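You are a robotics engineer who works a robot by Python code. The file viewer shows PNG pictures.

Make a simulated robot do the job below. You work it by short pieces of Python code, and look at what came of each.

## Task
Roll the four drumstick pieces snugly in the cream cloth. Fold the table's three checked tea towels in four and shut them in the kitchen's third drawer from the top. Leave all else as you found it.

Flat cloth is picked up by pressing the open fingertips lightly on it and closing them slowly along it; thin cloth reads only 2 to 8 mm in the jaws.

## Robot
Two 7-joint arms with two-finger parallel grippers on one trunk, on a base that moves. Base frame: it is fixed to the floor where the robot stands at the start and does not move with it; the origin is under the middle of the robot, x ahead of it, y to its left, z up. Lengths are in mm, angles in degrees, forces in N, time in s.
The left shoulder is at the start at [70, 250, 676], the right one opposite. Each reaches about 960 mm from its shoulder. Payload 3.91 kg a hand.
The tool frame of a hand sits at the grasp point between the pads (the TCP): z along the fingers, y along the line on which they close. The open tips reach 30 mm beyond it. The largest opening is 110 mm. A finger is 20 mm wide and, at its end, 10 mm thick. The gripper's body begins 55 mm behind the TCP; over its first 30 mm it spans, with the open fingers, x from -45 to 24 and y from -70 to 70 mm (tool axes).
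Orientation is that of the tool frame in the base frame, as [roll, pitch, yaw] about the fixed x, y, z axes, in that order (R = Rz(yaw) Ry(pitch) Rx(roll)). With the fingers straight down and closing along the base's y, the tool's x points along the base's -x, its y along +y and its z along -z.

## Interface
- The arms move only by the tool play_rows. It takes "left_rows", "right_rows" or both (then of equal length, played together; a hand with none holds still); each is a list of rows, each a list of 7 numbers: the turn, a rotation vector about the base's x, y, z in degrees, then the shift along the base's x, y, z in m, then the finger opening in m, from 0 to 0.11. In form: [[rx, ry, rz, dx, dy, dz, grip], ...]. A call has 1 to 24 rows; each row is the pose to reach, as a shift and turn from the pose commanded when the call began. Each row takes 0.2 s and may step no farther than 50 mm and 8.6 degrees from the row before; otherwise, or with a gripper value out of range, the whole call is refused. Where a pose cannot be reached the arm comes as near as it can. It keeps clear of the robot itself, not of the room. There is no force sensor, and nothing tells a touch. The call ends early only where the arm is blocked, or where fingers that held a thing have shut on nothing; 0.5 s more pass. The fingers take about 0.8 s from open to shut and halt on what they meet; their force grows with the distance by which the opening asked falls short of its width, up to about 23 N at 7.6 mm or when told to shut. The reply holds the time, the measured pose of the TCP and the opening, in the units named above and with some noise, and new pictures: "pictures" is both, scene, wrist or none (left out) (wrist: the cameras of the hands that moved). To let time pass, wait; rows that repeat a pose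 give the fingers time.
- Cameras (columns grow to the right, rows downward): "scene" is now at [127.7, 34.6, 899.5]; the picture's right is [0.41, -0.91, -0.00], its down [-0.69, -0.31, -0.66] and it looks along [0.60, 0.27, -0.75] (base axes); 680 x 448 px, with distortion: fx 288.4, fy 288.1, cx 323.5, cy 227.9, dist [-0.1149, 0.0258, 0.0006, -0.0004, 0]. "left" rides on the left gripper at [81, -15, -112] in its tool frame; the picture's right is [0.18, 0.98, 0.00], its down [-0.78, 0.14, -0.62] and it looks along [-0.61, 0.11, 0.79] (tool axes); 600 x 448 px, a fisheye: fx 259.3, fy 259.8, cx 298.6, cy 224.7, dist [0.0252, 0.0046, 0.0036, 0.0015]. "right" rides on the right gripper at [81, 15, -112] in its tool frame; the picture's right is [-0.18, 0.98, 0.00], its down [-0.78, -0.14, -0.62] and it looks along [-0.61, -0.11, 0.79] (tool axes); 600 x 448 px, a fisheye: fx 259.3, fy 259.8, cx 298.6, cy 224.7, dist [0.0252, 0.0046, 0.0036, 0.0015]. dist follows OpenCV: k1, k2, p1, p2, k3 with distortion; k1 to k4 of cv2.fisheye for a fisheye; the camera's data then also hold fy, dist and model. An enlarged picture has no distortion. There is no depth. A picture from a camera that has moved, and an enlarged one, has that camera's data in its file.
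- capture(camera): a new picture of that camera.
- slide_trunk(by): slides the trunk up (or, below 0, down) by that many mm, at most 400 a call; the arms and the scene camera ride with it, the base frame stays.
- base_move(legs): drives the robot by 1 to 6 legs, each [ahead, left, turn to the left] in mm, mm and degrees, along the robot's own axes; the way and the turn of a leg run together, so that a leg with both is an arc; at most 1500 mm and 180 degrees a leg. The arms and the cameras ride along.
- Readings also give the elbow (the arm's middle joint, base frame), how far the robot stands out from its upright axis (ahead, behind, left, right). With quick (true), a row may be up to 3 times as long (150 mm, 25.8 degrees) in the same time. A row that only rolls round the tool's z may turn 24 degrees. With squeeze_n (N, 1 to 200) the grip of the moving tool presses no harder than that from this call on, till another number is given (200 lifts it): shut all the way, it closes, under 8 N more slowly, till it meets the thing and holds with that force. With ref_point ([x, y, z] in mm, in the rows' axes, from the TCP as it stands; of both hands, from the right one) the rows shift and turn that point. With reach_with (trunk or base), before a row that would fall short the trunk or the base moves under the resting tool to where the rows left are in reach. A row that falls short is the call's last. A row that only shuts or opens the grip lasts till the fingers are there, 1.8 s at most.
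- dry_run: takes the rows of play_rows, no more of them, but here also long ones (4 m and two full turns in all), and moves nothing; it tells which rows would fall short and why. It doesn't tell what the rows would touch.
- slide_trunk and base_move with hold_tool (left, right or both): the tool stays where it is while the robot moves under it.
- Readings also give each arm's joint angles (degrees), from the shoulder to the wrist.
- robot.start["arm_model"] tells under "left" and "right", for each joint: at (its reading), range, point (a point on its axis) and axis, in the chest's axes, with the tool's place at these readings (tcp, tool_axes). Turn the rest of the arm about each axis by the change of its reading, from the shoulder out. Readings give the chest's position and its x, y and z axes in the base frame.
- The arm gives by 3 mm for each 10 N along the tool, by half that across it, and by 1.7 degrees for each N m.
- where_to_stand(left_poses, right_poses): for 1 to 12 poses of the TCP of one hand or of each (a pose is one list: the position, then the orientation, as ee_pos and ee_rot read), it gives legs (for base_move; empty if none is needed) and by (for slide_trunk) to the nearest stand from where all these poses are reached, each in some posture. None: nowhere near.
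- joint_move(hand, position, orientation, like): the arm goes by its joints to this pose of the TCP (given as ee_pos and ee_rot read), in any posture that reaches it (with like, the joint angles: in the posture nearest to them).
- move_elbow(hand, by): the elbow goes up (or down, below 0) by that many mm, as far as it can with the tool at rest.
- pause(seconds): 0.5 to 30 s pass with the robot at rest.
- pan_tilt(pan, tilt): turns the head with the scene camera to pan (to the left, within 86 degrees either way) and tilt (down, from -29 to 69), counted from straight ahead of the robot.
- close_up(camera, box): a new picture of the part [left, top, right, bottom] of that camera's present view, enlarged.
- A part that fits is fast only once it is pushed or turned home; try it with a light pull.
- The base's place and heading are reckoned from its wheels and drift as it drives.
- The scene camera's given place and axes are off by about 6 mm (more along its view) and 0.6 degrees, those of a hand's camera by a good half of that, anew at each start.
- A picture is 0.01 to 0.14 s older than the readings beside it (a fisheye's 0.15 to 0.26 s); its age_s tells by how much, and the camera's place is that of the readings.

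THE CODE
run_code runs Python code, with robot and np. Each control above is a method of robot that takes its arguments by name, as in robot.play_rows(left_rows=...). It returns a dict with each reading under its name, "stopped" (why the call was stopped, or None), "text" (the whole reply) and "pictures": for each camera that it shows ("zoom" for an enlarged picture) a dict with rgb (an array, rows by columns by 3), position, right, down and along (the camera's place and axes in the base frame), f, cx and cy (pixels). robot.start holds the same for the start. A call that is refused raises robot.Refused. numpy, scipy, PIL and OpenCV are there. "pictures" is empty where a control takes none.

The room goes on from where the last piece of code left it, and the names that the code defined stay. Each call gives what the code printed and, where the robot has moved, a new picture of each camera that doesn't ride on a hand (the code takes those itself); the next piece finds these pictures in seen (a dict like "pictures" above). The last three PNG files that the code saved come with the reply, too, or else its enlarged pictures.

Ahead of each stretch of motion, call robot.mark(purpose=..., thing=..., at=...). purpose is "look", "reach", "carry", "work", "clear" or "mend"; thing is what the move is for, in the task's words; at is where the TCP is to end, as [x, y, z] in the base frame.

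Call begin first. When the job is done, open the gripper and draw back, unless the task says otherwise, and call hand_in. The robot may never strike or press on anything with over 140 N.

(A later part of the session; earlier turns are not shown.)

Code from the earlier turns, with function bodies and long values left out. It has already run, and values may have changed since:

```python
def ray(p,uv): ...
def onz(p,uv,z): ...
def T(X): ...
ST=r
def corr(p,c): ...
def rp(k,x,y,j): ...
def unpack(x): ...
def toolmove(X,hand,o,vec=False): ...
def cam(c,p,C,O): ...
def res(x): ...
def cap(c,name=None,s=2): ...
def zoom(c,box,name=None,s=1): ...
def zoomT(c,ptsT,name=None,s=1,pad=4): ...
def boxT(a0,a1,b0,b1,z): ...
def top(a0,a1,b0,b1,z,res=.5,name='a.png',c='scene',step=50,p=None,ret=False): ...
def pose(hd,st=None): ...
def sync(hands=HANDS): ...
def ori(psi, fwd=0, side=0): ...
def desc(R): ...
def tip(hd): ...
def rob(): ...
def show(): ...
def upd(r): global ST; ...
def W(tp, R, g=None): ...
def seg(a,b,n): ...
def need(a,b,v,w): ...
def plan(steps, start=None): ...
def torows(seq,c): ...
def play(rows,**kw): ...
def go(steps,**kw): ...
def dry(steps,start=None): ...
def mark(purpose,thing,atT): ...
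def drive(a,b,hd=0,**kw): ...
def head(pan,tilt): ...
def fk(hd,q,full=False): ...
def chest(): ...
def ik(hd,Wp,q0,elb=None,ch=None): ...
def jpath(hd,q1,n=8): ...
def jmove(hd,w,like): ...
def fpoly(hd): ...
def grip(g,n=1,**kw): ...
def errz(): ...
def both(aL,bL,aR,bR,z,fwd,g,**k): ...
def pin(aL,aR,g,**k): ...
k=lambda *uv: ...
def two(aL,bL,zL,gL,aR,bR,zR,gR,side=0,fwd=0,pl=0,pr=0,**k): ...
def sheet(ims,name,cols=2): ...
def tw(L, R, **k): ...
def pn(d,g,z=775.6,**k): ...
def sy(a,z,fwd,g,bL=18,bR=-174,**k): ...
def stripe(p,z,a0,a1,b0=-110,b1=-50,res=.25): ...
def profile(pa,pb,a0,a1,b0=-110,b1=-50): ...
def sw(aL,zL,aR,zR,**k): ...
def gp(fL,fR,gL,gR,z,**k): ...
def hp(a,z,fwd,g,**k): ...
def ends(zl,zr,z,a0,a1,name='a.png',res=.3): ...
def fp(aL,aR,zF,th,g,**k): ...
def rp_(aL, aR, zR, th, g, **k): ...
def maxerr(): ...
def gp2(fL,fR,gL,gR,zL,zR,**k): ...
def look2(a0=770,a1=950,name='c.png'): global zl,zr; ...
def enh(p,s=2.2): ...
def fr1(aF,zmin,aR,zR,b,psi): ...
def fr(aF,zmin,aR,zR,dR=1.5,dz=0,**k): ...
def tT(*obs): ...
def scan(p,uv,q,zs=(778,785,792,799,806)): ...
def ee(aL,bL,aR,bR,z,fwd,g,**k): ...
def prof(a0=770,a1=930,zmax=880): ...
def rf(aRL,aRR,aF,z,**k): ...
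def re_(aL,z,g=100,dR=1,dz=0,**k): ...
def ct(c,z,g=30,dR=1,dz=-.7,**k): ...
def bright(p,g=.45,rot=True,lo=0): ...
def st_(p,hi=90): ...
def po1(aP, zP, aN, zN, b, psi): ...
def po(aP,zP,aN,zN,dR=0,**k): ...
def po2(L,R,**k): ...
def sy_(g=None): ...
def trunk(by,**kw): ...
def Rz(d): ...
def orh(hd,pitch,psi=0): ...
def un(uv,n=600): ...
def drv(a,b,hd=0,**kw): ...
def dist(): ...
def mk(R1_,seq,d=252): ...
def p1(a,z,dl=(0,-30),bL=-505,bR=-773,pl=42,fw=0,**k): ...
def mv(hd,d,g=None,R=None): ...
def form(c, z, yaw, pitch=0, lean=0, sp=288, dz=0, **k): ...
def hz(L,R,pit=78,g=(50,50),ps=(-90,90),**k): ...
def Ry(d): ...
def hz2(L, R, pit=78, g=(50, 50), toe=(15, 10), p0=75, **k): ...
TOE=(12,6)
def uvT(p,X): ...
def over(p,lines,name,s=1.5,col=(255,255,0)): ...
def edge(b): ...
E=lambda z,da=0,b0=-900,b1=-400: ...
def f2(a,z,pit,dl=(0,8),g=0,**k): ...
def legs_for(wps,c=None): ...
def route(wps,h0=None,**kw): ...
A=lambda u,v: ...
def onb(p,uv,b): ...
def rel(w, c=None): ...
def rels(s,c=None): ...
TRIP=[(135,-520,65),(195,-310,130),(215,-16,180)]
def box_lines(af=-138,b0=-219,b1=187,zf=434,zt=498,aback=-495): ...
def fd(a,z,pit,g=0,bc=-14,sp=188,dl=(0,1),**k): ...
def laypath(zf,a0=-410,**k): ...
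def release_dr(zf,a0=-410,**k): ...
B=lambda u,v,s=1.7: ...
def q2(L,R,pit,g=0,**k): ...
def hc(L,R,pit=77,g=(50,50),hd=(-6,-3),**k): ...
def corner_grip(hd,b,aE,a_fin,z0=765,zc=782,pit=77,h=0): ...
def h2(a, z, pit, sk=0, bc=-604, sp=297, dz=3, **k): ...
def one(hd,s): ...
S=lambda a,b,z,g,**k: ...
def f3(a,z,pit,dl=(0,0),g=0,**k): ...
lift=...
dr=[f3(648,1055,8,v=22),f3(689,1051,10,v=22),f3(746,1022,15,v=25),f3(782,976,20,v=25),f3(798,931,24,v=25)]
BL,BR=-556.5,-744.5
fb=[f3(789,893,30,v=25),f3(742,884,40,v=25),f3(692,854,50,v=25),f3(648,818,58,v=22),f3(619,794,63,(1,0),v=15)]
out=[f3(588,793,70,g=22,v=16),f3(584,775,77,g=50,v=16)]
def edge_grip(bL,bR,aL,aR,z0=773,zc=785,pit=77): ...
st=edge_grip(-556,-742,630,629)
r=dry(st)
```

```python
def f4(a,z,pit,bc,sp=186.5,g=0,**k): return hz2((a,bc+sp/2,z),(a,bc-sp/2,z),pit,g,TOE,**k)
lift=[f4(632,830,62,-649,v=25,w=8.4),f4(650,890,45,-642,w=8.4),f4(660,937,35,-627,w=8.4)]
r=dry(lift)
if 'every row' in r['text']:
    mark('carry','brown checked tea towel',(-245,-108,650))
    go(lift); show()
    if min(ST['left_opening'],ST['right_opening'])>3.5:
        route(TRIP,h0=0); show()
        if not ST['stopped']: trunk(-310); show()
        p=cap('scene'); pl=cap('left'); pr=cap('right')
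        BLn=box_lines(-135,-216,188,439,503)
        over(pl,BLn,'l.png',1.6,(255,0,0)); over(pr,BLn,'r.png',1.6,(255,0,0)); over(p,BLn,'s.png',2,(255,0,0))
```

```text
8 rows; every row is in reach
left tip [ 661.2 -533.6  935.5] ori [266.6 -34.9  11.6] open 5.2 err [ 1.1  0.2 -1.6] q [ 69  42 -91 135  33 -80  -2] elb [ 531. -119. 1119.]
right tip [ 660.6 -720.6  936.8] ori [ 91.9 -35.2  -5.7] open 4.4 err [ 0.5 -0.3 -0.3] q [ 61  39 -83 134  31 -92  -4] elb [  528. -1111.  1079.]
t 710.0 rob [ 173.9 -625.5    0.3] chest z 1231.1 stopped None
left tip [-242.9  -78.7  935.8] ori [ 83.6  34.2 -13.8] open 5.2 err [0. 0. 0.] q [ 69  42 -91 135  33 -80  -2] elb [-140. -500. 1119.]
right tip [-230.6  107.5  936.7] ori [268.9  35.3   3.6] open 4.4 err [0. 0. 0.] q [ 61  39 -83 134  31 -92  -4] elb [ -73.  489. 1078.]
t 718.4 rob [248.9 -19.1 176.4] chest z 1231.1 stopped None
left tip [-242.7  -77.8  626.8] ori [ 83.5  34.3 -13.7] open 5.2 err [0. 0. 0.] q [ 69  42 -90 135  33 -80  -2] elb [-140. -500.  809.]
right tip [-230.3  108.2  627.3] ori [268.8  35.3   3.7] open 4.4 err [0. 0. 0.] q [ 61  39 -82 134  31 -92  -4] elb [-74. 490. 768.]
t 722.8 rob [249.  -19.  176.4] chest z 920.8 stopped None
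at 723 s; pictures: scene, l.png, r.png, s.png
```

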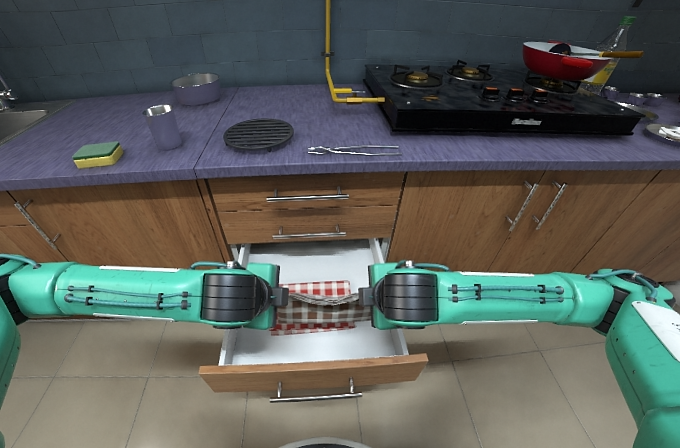

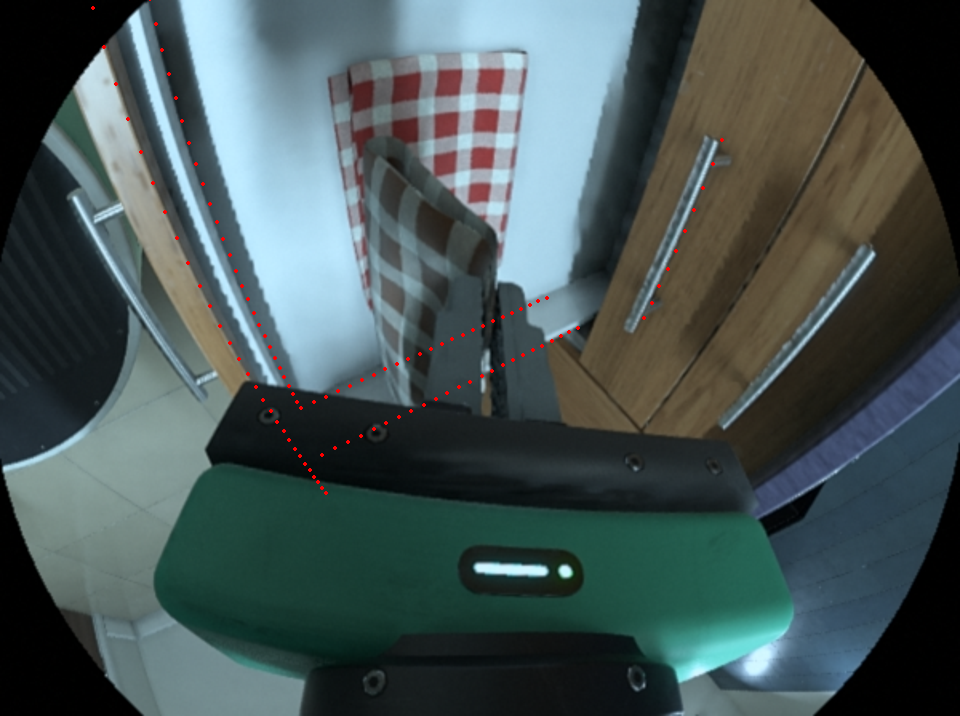

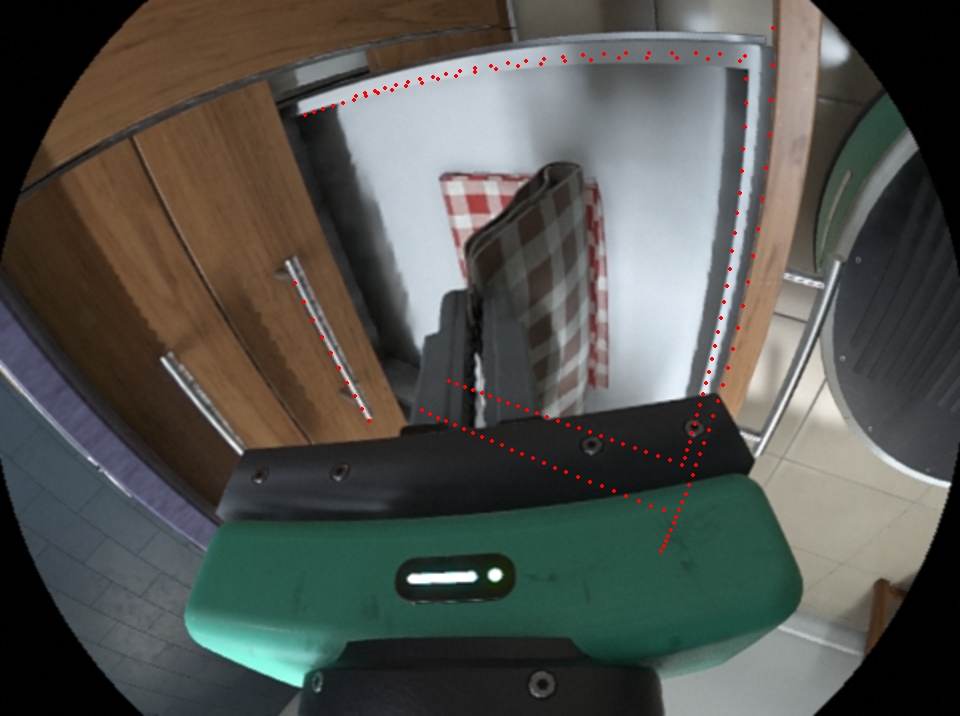

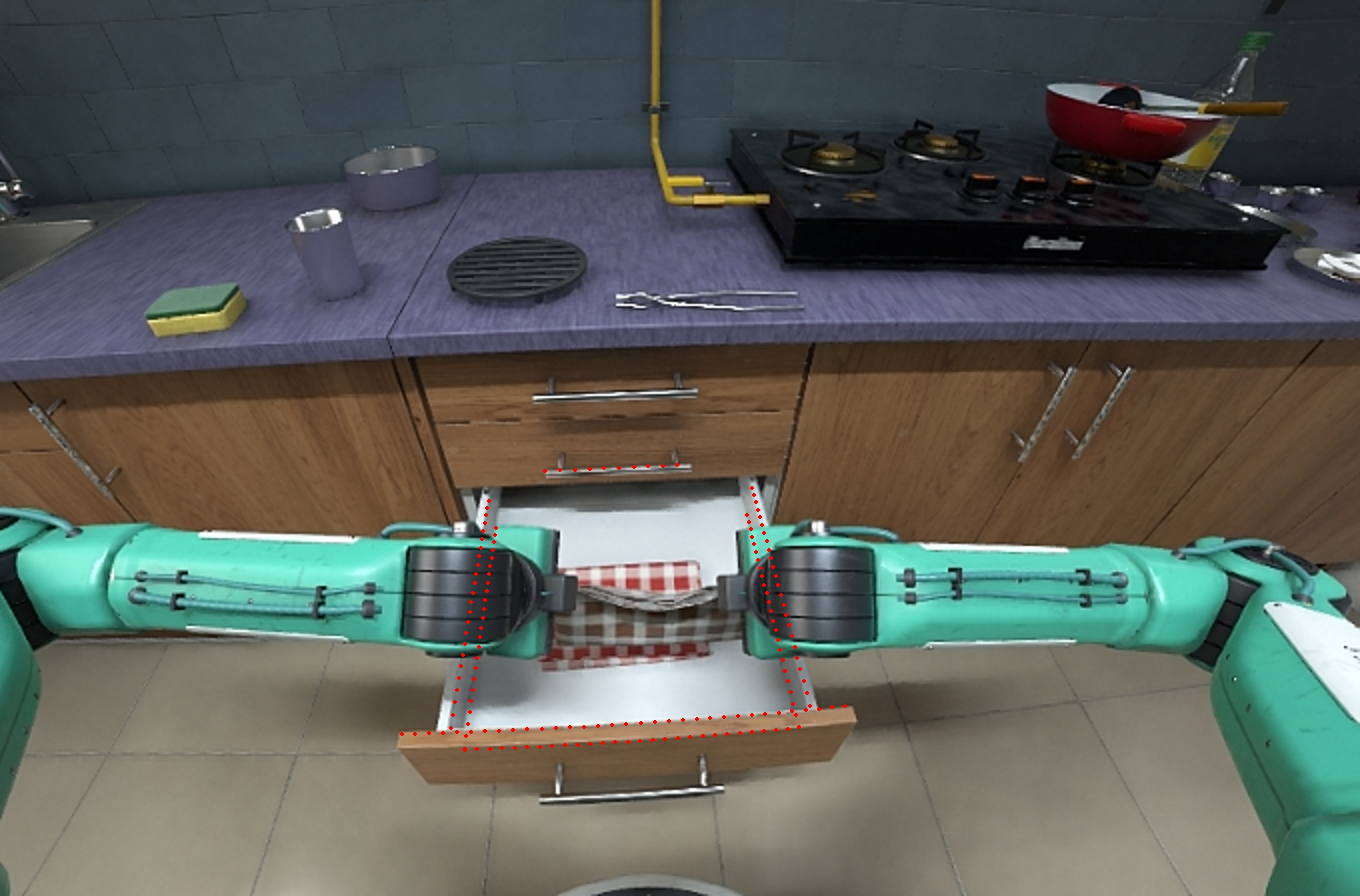

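```python
kw=dict(bc=-17,sp=186.5,dl=(0,0))
st=laypath(448,-404,**kw)+[fd(-278,466,31,v=10,**kw)]
r=dry(st+release_dr(448,-404,**kw))
if 'every row' in r['text']:
    mark('carry','brown checked tea towel',(-263,-110,492))
    go(st); show()
    pl=cap('left','l.png',1.5); pr=cap('right','r.png',1.5); p=zoom('scene',[200,230,460,400],'s.png',1.4)
```

```text
26 rows; every row is in reach
left tip [-278.3 -110.   466.1] ori [ 86.8  30.5 -11.6] open 5.2 err [-0.4  0.2  0.1] q [ 56  43 -95 117  22 -64  -3] elb [-103. -506.  747.]
right tip [-278.1   76.3  465.3] ori [271.7  30.9   5.9] open 4.4 err [-0.1  0.1 -0.7] q [ 52  33 -89 112  23 -72 -10] elb [-64. 452. 706.]
t 728.1 rob [249.  -19.  176.4] chest z 921.8 stopped None
at 728 s; pictures: scene, l.png, r.png, s.png
```

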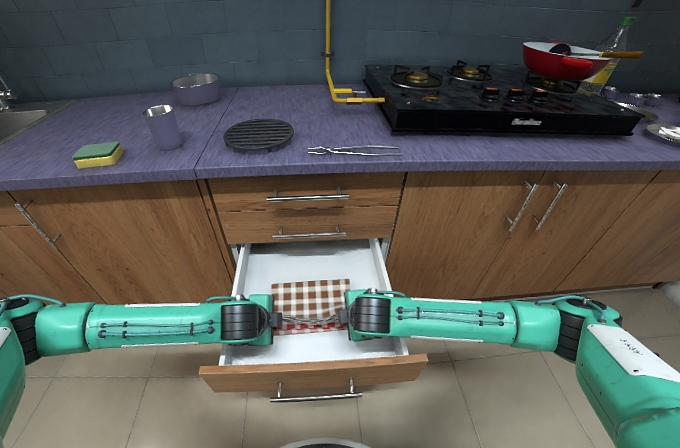

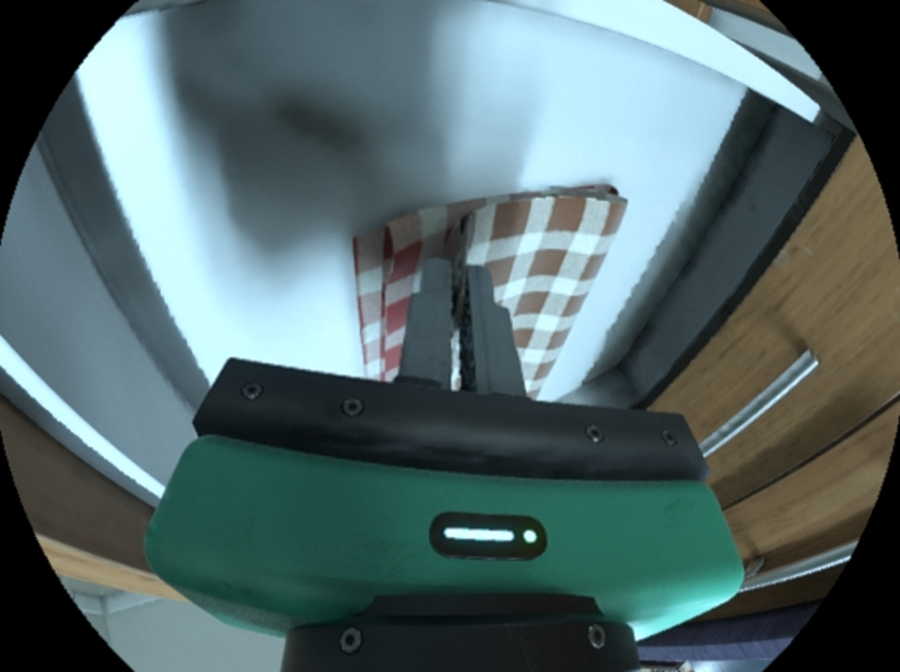

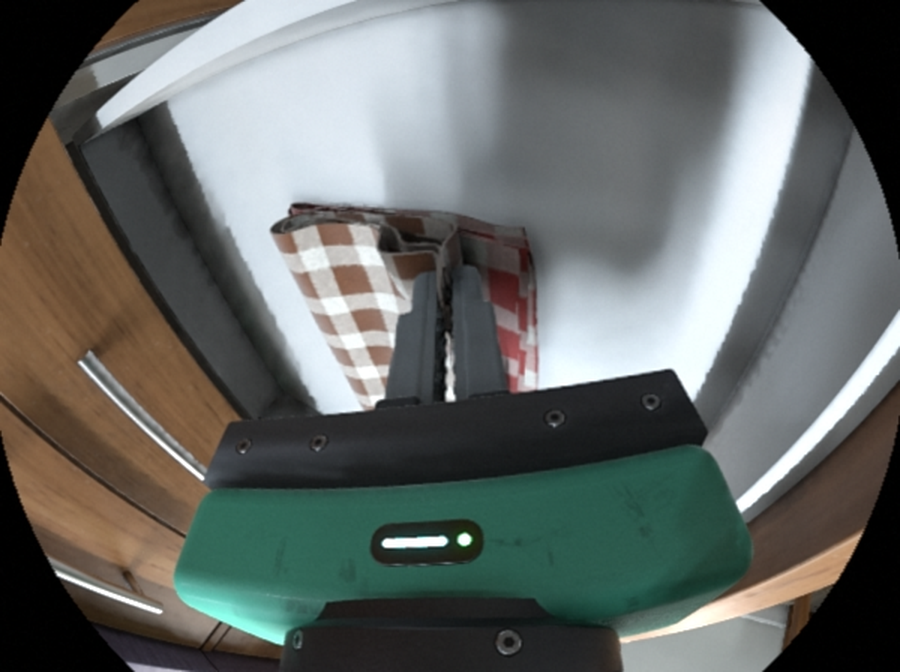

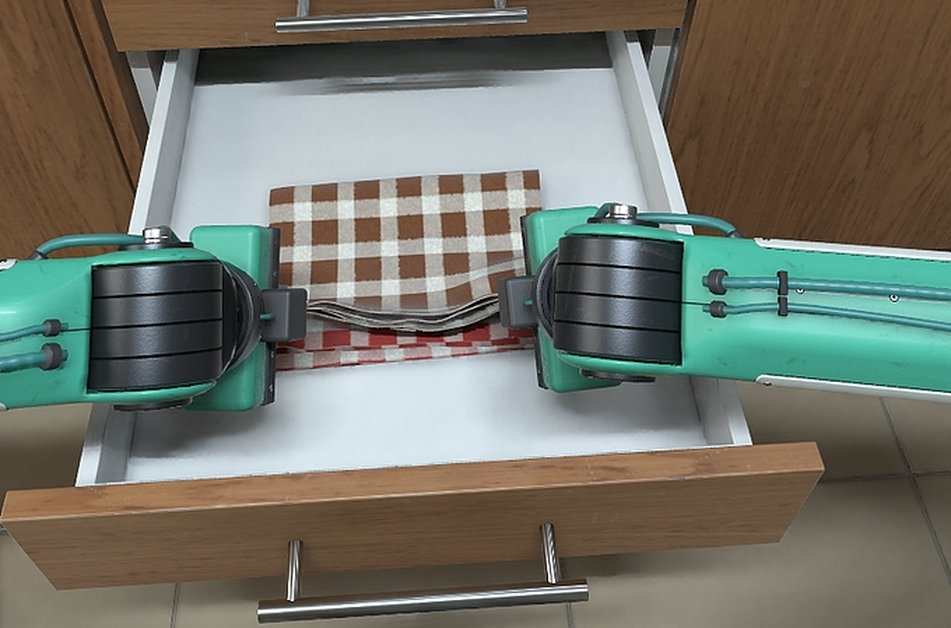

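```python
mark('clear','brown checked tea towel',(-244,-110,635))
grip(dict(left=18,right=18)); print(ST['left_opening'],ST['right_opening'])
if min(ST['left_opening'],ST['right_opening'])>14: go(release_dr(448,-404,**kw)); show()
zl=zoomT('left',boxT(-430,-220,-150,0,450),'l.png',1.3); zr=zoomT('right',boxT(-430,-220,-20,130,450),'r.png',1.3)
pz=top(-440,-200,-170,140,454,res=.4,name='c.png')
```

```text
18.1 18.4
left tip [-264.2 -110.4  613.1] ori [ 86.6  41.7 -11.5] open 34.2 err [-0.2 -0.2  0.1] q [ 65  47 -91 134  21 -78  -1] elb [-114. -525.  796.]
right tip [-263.7   76.4  612.7] ori [271.9  42.    5.7] open 34.3 err [ 0.4  0.1 -0.3] q [ 59  35 -85 129  21 -87  -7] elb [-84. 467. 750.]
t 730.5 rob [249.  -19.  176.4] chest z 920.1 stopped None
at 730 s; pictures: scene, l.png, r.png, c.png
```

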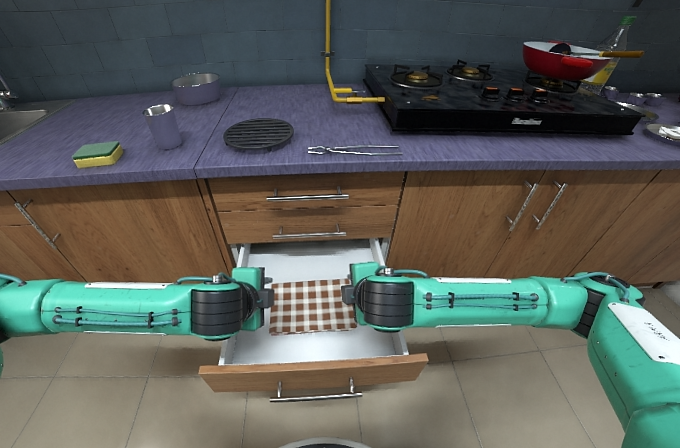

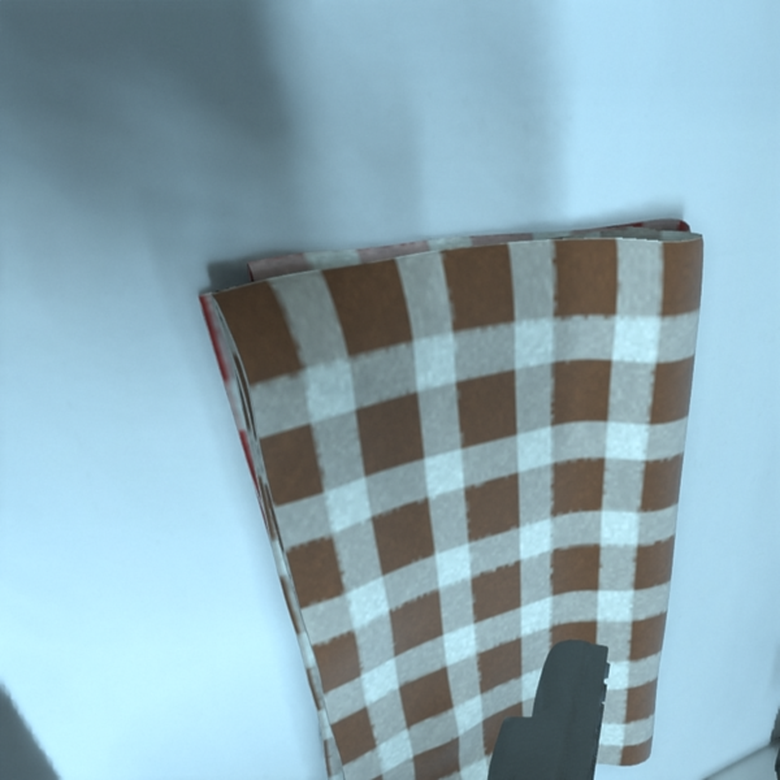

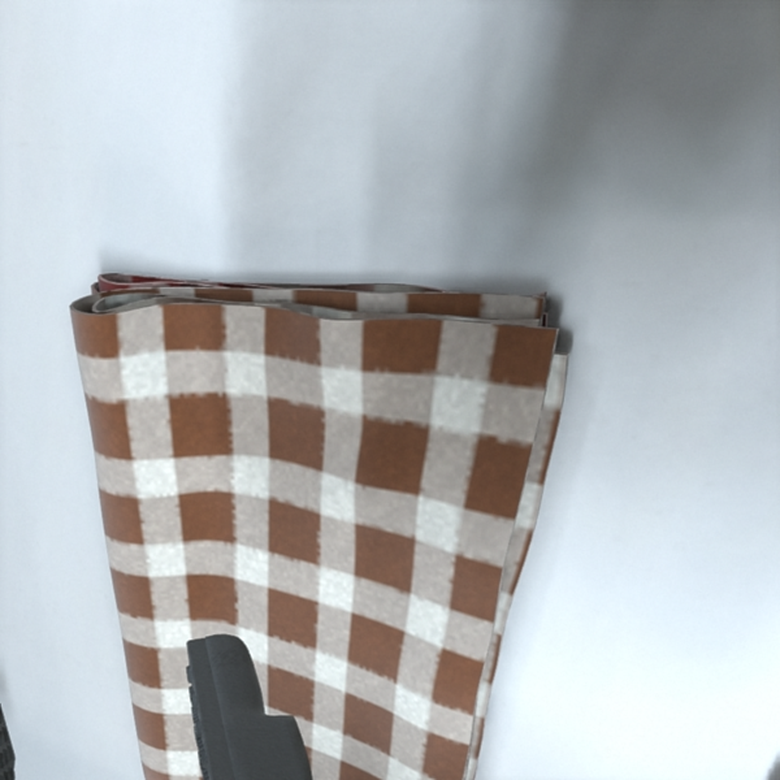

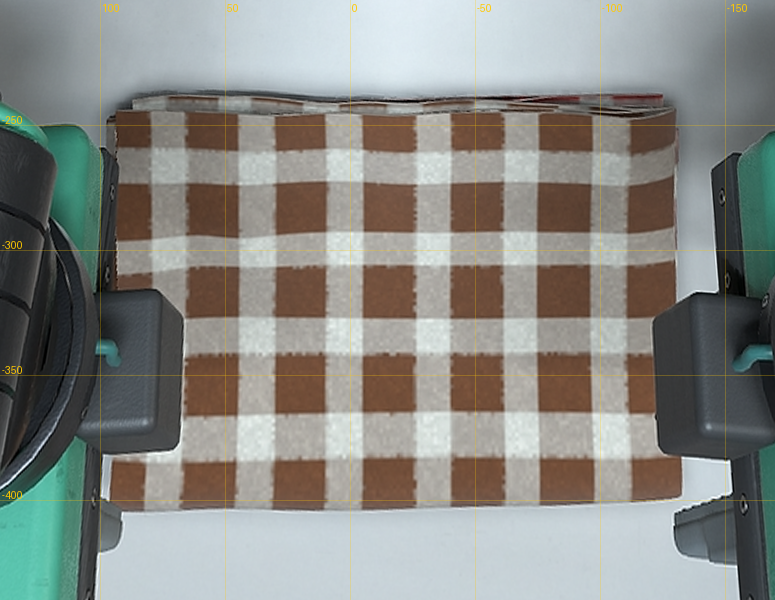

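```python
mark('reach','blue checked tea towel',(755,-660,945))
trunk(310)
route([(200,-330,130),(135,-590,60),(250,-755,0)],h0=180); show()
p=cap('scene','s.png',2)
bx=np.vstack([boxT(990,1170,-1130,-840,778),boxT(990,1170,-1130,-840,830)])
zb=zoomT('scene',bx,'a.png',1.6)
zr=zoomT('right',bx,'r.png',1.7)
```

```text
left tip [ 756.6 -631.4  922.6] ori [268.9 -42.    9.5] open 34.2 err [0. 0. 0.] q [ 64  47 -91 134  21 -79  -1] elb [ 582. -226. 1105.]
right tip [ 765.9 -817.2  922.3] ori [ 94.2 -41.7  -7.8] open 34.3 err [0. 0. 0.] q [ 59  35 -85 129  21 -87  -7] elb [  607. -1216.  1060.]
t 743.4 rob [ 250.7 -747.8   -0.4] chest z 1230.6 stopped None
at 743 s; pictures: scene, s.png, a.png, r.png
```

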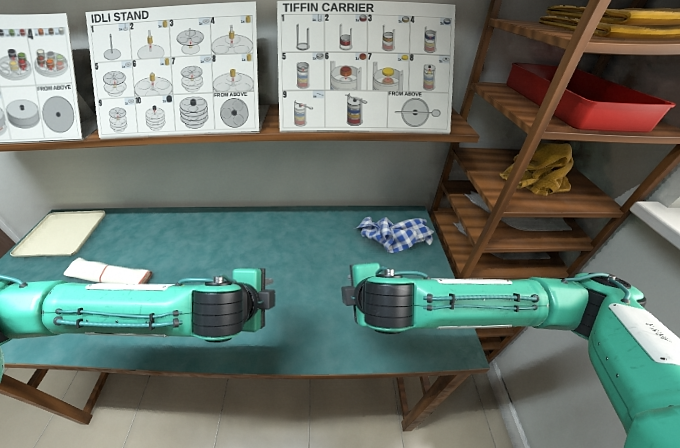

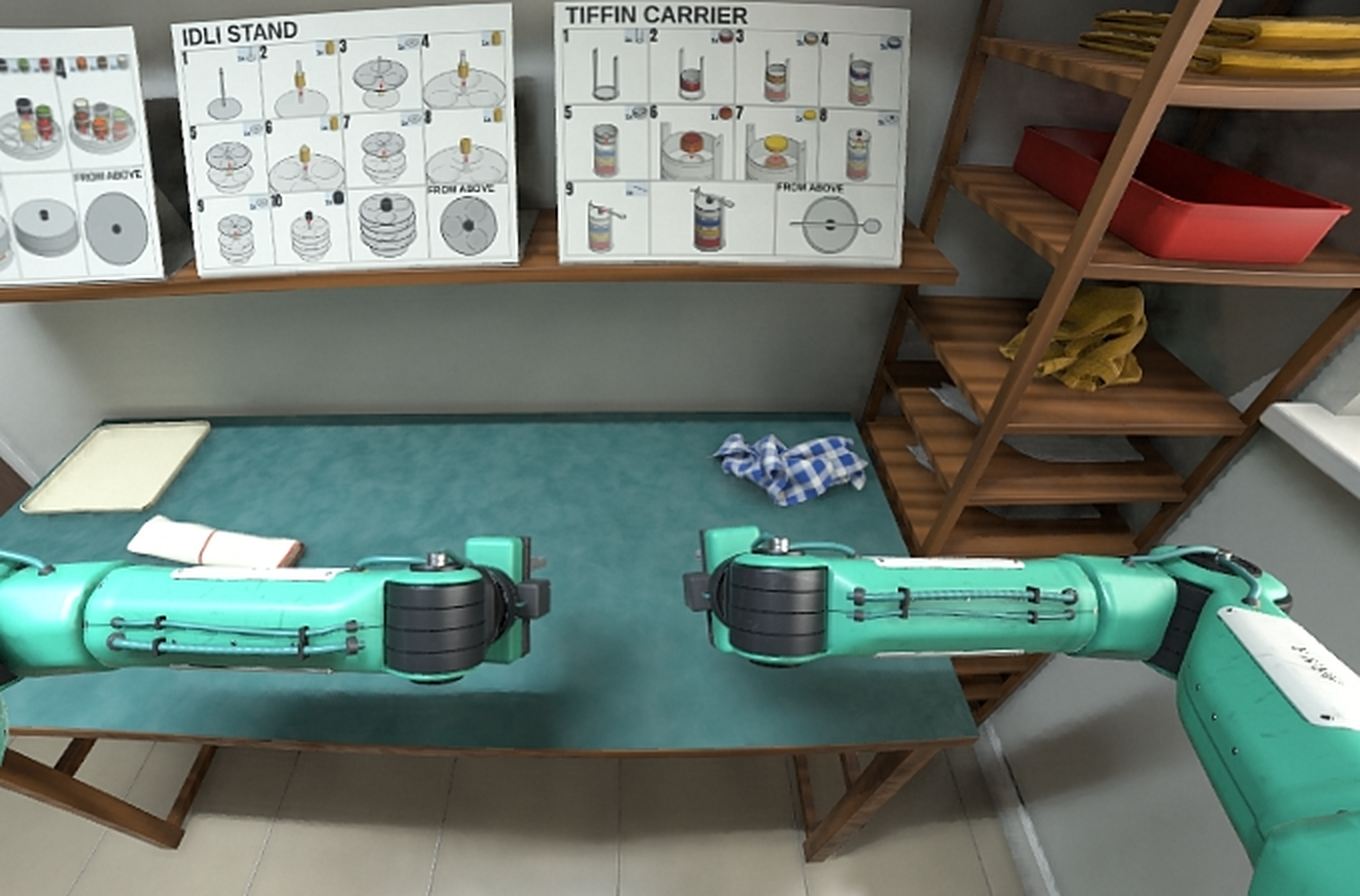

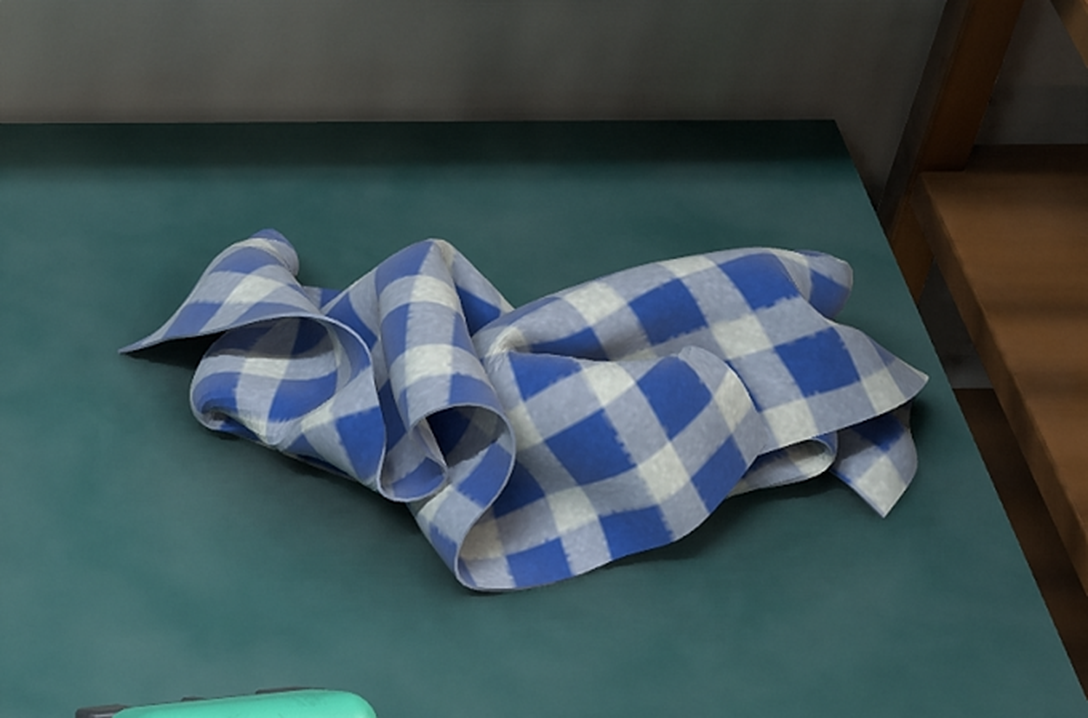

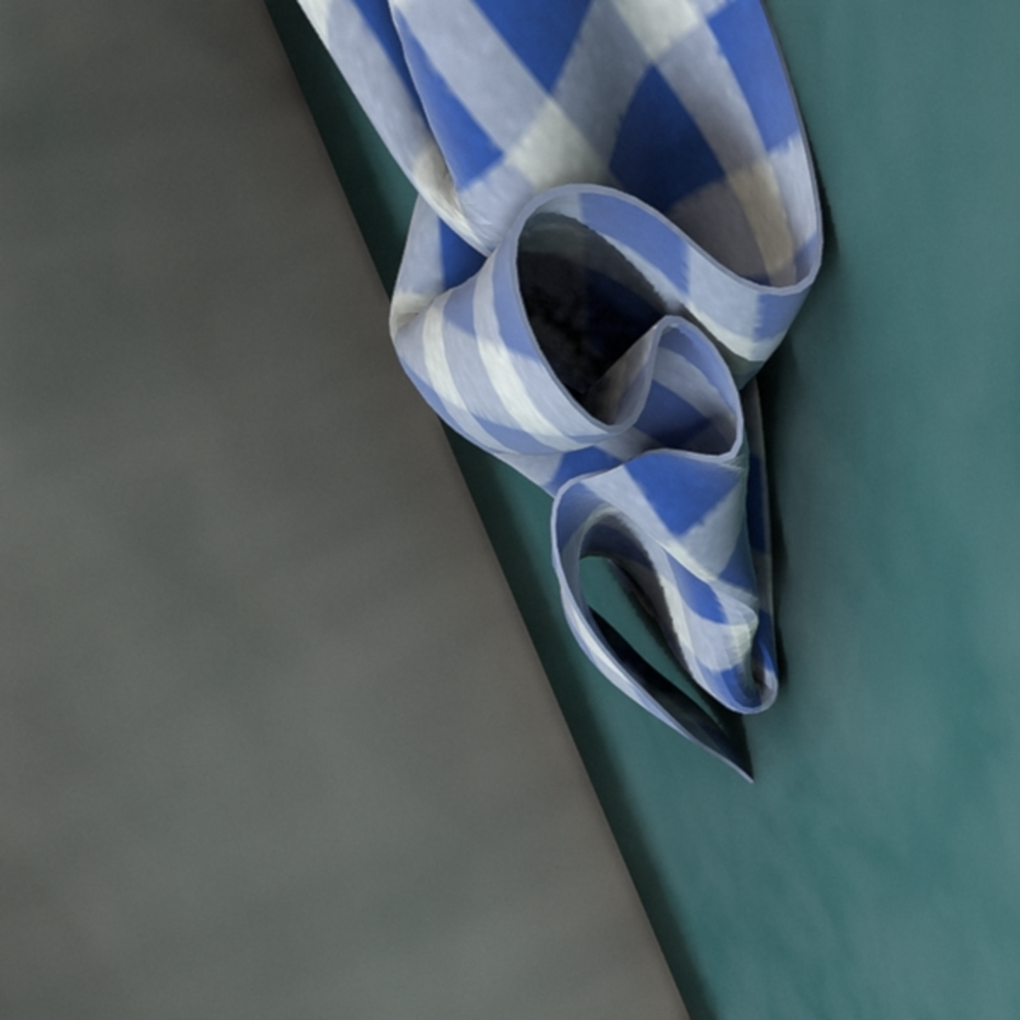

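```python
zl=zoomT('left',bx,'l.png',1.7)
z2=zoom('scene',[392,210,442,256],'b.png',1.6)
pr=cap('right','r.png',1.6)
```

```text
at 743 s; pictures: l.png, b.png, r.png
```

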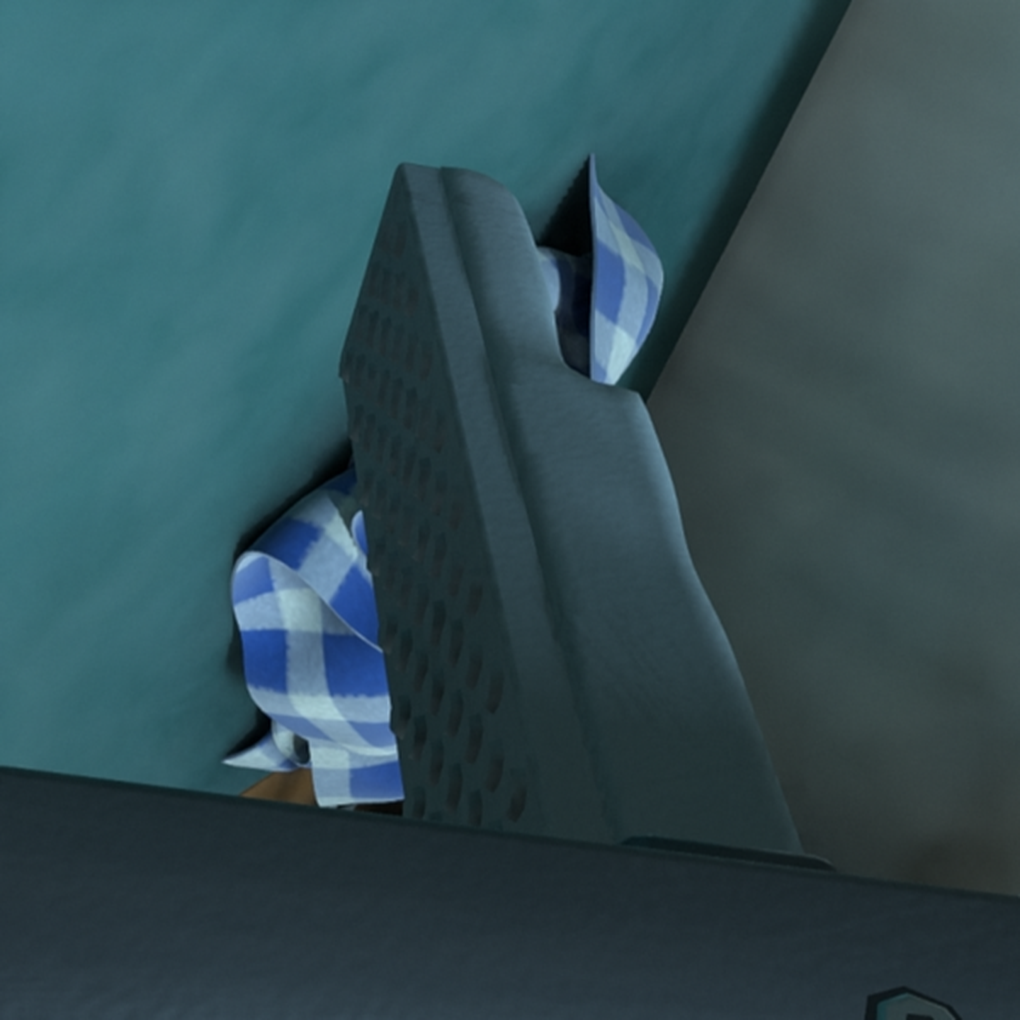

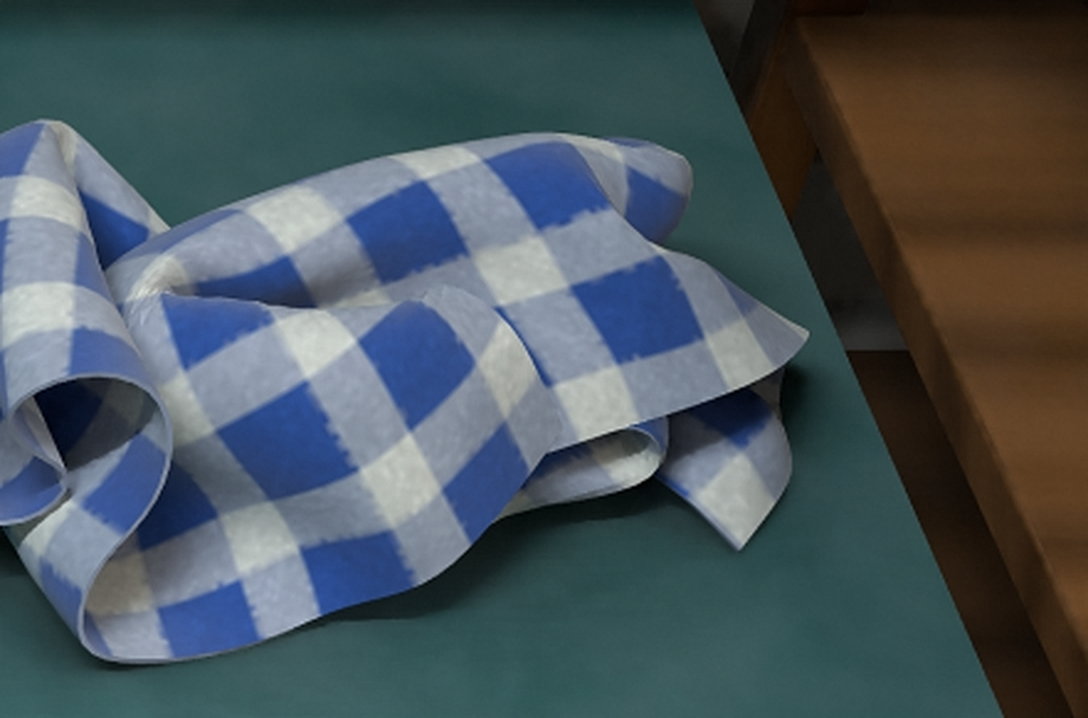

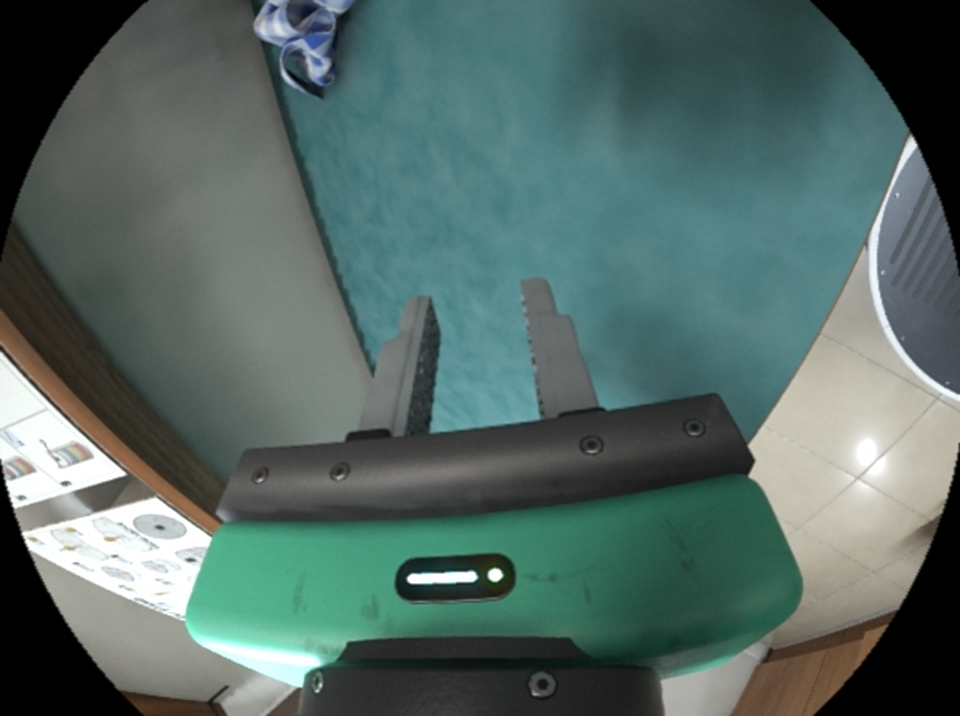

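```python
C=lambda u,v:B(u,v,1.6)
print('L corner',tT((zb,C(120,352)),(zr,B(752,781)),(zl,B(592,155))))
print('L front edge mid',tT((zb,C(215,332)),(zl,B(592,275))),'top',tT((zb,C(300,313)),(zr,B(556,540))))
print('L back edge',tT((zb,C(215,262)),(zl,B(655,255))), 'back bend',tT((zb,C(268,231)),(zr,B(585,600))))
print('L neighbour loop',tT((zb,C(205,420)),(zr,B(755,712))))
print('BC',tT((z2,C(808,334)),(zl,B(319,806))))
print('BC edge C',tT((z2,C(640,425)),(zl,B(311,757))),'edge B',tT((z2,C(690,258)),(zl,B(400,800))))
print('AC',tT((z2,C(740,549)),(zl,B(223,762))))
print('table far right corner',T(onz(zb,[C(835,121),C(1085,700)],777)).round())
pt=top(960,1200,-1160,-820,795,res=.35,name='a.png',p=zb)
```

```text
L corner (array([1111.4, -862.1,  775.9]), [1.5, 1.3, 0.7])
L front edge mid (array([1103.6, -891.8,  793.1]), [2.3, 2.3]) top (array([1081.3, -919.8,  822.4]), [4.9, 4.9])
L back edge (array([1135.3, -895.7,  795.5]), [1.2, 1.2]) back bend (array([1148.5, -913.8,  794.5]), [3.3, 3.3])
L neighbour loop (array([1051.8, -883.8,  800.5]), [1.2, 1.2])
BC (array([ 1060.4, -1122.7,   803.8]), [2.7, 2.7])
BC edge C (array([ 1041.7, -1081.4,   800. ]), [0.7, 0.7]) edge B (array([ 1062.4, -1090.8,   828.1]), [0.3, 0.3])
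AC (array([ 1030., -1106.,   774.]), [0.6, 0.6])
table far right corner [[ 1232. -1145.   777.]
 [  949. -1144.   777.]]
at 743 s; pictures: a.png
```

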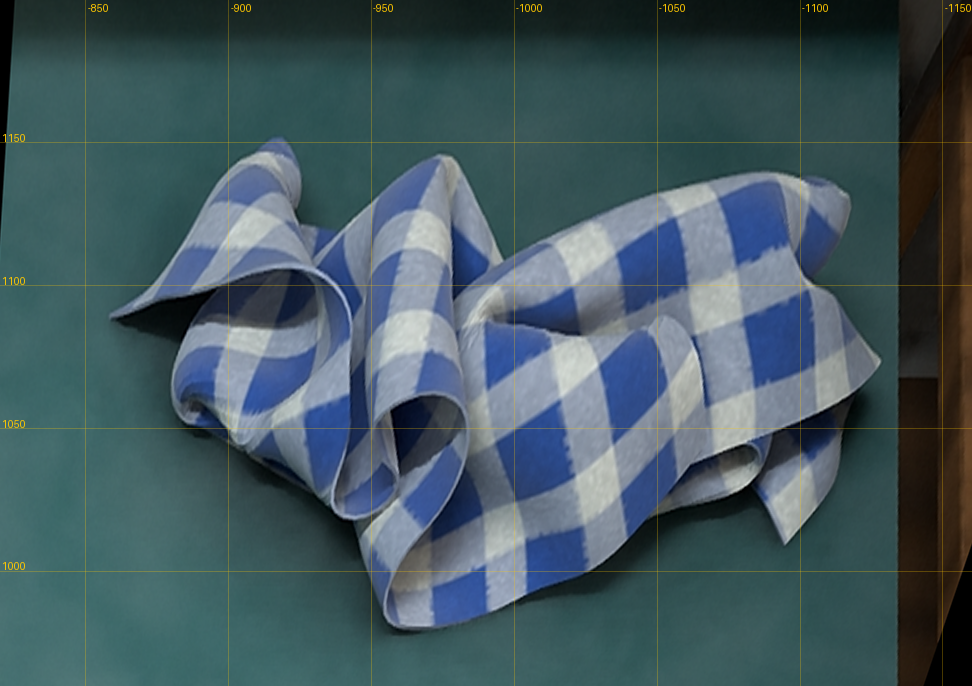

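```python
print('post foot',T(onz(p,[(977/2,720/2)],0)).round())
def ona(p,uv,a):
    v=np.array([T(x) for x in ray(p,np.array(uv,float))]); o=T(np.array(p['position'],float)); return o+v*((a-o[0])/v[:,0])[:,None]
for a in (860,880,900): print(a,ona(p,[(925/2,550/2),(990/2,405/2),(1062/2,250/2),(1140/2,90/2)],a).round().tolist())
print('rear post',ona(p,[(880/2,380/2),(940/2,170/2)],1215).round().tolist())
print('shelf end',ona(p,[(957/2,283/2)],1062).round())
RRb=Rz(21)@ori(-90,-5,15); RLb=Rz(25)@ori(-90,0,18)
for c in ((325,-760,-8),(330,-770,-6)):
  for ch in (1150,1180):
    Z=Rz(c[2]); out=[]
    for hd,w,s in (('left',W((1113,-882,782),RLb),250),('right',W((1057,-1114,796),RRb),-250)):
        sh=Z@np.array([68,s,0])+[c[0],c[1],ch]; wr=w[0]-200*w[1][:,2]; out.append((hd,wr.round().tolist(),round(np.linalg.norm(wr-sh))))
    print(c,ch,out)
```

```text
post foot [[  933. -1610.     0.]]
860 [[860.0, -1138.0, 832.0], [860.0, -1125.0, 1087.0], [860.0, -1124.0, 1264.0], [860.0, -1128.0, 1394.0]]
880 [[880.0, -1154.0, 806.0], [880.0, -1141.0, 1071.0], [880.0, -1140.0, 1256.0], [880.0, -1144.0, 1391.0]]
900 [[900.0, -1171.0, 779.0], [900.0, -1157.0, 1055.0], [900.0, -1156.0, 1247.0], [900.0, -1160.0, 1389.0]]
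rear post [[1215.0, -1176.0, 864.0], [1215.0, -1169.0, 1228.0]]
shelf end [[ 1062. -1159.  1130.]]
(325, -760, -8) 1150 [('left', [1083.0, -818.0, 1001.0], 735), ('right', [1018.0, -1065.0, 1017.0], 675)]
(325, -760, -8) 1180 [('left', [1083.0, -818.0, 1001.0], 741), ('right', [1018.0, -1065.0, 1017.0], 682)]
(330, -770, -6) 1150 [('left', [1083.0, -818.0, 1001.0], 735), ('right', [1018.0, -1065.0, 1017.0], 661)]
(330, -770, -6) 1180 [('left', [1083.0, -818.0, 1001.0], 742), ('right', [1018.0, -1065.0, 1017.0], 667)]
at 743 s; pictures: none, as the robot has not moved
```

```python
mark('reach','blue checked tea towel',(1040,-1100,880))
route([(328,-770,-7)]); trunk(-70); show()
RLb=Rz(25)@ori(-90,-4,18); RRb=Rz(21)@ori(-90,-6,15)
ap=[dict(left=W((930,-760,870),Rz(12)@ori(-90,-25,15),38),right=W((900,-930,875),Rz(8)@ori(30,-25,10),34),w=8.4),
    dict(left=W((1030,-820,860),Rz(22)@ori(-90,-12,18),40),right=W((980,-1030,880),Rz(15)@ori(-35,-15,14),34),w=8.4),
    dict(left=W((1098,-862,838),RLb,42),right=W((1043,-1099,856),RRb,34),w=8.4)]
r=dry(ap+[dict(left=W((1113,-882,782),RLb,42),right=W((1057,-1114,796),RRb,34))])
q=np.array(ST['right_joint angles'])
for s in ap+[dict(right=W((1057,-1114,796),RRb,34))]:
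    q,e,el=ik('right',s['right'],q); wr=s['right'][0]-200*s['right'][1][:,2]
    d=wr[:2]-el[:2]; t=np.clip((np.array([905,-1165])-el[:2])@d/(d@d),0,1); print(q.round(),round(e,1),el.round(),'post dist',np.linalg.norm(el[:2]+t*d-[905,-1165]).round())
zb2=zoomT('scene',bx,'a.png',1.6)
```

```text
left tip [ 844.8 -714.3  853.4] ori [263.8 -41.1  14.1] open 34.2 err [0. 0. 0.] q [ 64  46 -91 134  21 -78  -1] elb [ 721. -291. 1036.]
right tip [ 832.4 -899.6  853.3] ori [ 89.2 -42.3  -3.3] open 34.3 err [0. 0. 0.] q [ 59  35 -85 129  21 -87  -7] elb [  627. -1278.   990.]
t 746.5 rob [ 325.9 -774.6   -7.3] chest z 1161.4 stopped None
22 rows; every row is in reach
[  56.   26.  -65.  112.   37. -103.   24.] 0.0 [  654. -1226.   963.] post dist 204.0
[  53.   24.  -47.   94.   35. -106.   58.] 0.0 [  650. -1215.   948.] post dist 129.0
[  55.   18.  -38.   73.   28. -104.   88.] 0.0 [  673. -1180.   952.] post dist 71.0
[ 53.  17. -39.  66.  26. -96.  86.] 0.0 [  667. -1174.   940.] post dist 62.0
at 747 s; pictures: scene, a.png
```

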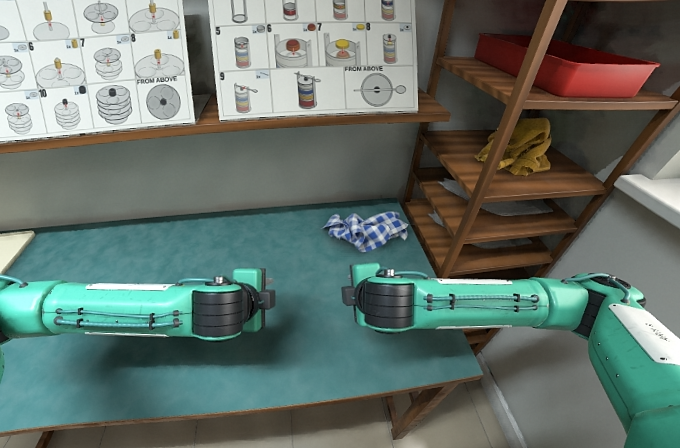

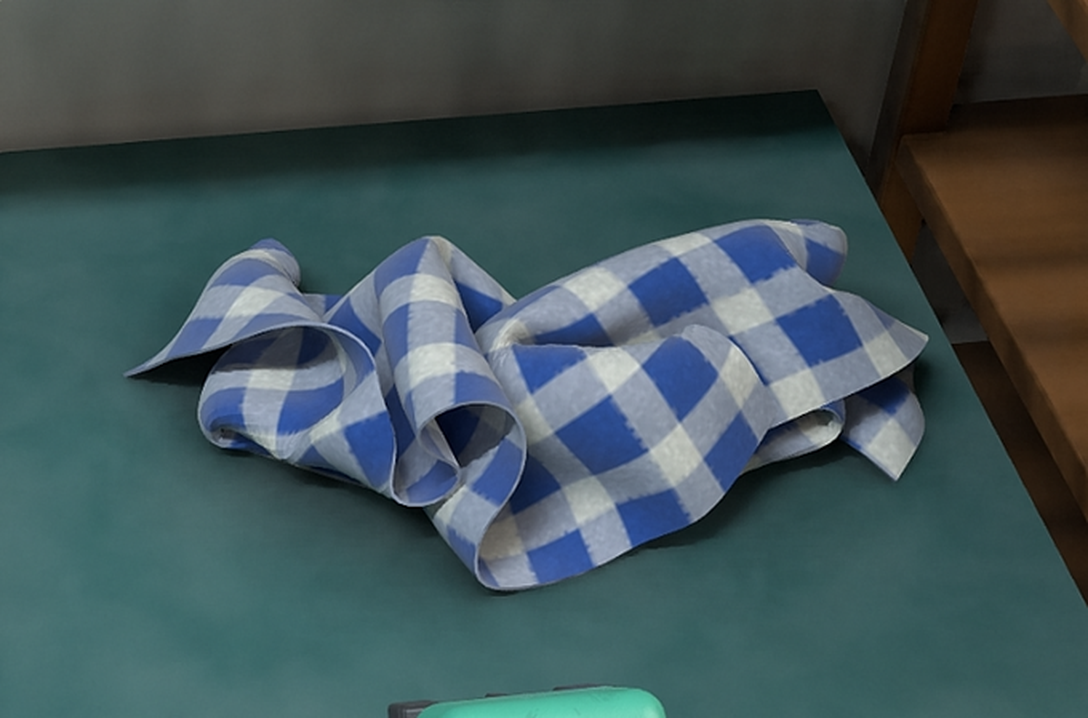

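```python
p2=cap('scene','s.png',2)
def postdist(el,wr,P=np.array([905,-1165])):
    d=wr[:2]-el[:2]; t=np.clip((P-el[:2])@d/(d@d),0,1); return np.linalg.norm(el[:2]+t*d-P).round()
q0=np.array([53,17,-39,66,26,-96,86.])
for side in (15,25,32):
    Rr=Rz(21)@ori(-90,-3,side); w=W((1057,-1115,796),Rr); wr=w[0]-200*w[1][:,2]
    for eh in (-290,-260,-220,-100,0,60,100):
        q,e,el=ik('right',w,q0,elb=eh); print(side,eh,q.round(),round(e,1),el.round(),postdist(el,wr))
```

```text
15 -290 [  47.   -2.   -4.   63.  -12. -101.   64.] 0.0 [  671. -1050.   903.] 106.0
15 -260 [  47.    1.   -9.   63.   -6. -101.   67.] 0.0 [  671. -1070.   904.] 99.0
15 -220 [ 53.  15. -37.  63.  23. -99.  83.] 0.0 [  674. -1159.   940.] 66.0
15 -100 [ 74.  26. -83.  63.  62. -82. 101.] 0.0 [  698. -1230.  1059.] 36.0
15 0 [  91.   23. -119.   63.   88.  -65.  106.] 0.0 [  722. -1214.  1159.] 38.0
15 60 [ 101.   15. -143.   63.  110.  -53.  103.] 0.0 [  738. -1167.  1218.] 55.0
15 100 [ 102.   14. -146.   63.  113.  -51.  103.] 0.0 [  740. -1160.  1223.] 57.0
25 -290 [ 44.  -4.  -7.  66. -21. -97.  65.] 0.0 [  659. -1037.   888.] 134.0
25 -260 [  47.    6.  -23.   66.   -3. -100.   76.] 0.0 [  662. -1101.   901.] 112.0
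25 -220 [ 53.  16. -44.  66.  18. -98.  89.] 0.0 [  672. -1164.   940.] 88.0
25 -100 [ 74.  25. -87.  66.  53. -85. 107.] 0.0 [  702. -1222.  1059.] 59.0
25 0 [  91.   21. -121.   66.   78.  -68.  115.] 0.0 [  728. -1201.  1159.] 61.0
25 60 [ 101.   12. -144.   66.   97.  -55.  116.] 0.0 [  743. -1152.  1218.] 80.0
25 100 [ 101.   11. -146.   66.   99.  -54.  115.] 0.0 [  745. -1146.  1223.] 82.0
32 -290 [ 42.  -4. -10.  67. -26. -95.  67.] 0.0 [  651. -1034.   880.] 152.0
32 -260 [ 47.   8. -30.  67.  -5. -99.  81.] 0.0 [  659. -1111.   901.] 124.0
32 -220 [ 53.  16. -49.  67.  13. -98.  92.] 0.0 [  672. -1164.   940.] 102.0
32 -100 [ 74.  23. -90.  67.  48. -86. 112.] 0.0 [  707. -1214.  1059.] 74.0
32 0 [  91.   19. -123.   67.   72.  -71.  121.] 0.0 [  734. -1188.  1159.] 77.0
32 60 [ 101.   10. -146.   67.   91.  -57.  123.] 0.0 [  749. -1134.  1218.] 98.0
32 100 [ 101.   10. -146.   67.   91.  -57.  123.] 0.0 [  749. -1134.  1218.] 98.0
at 747 s; pictures: s.png
```

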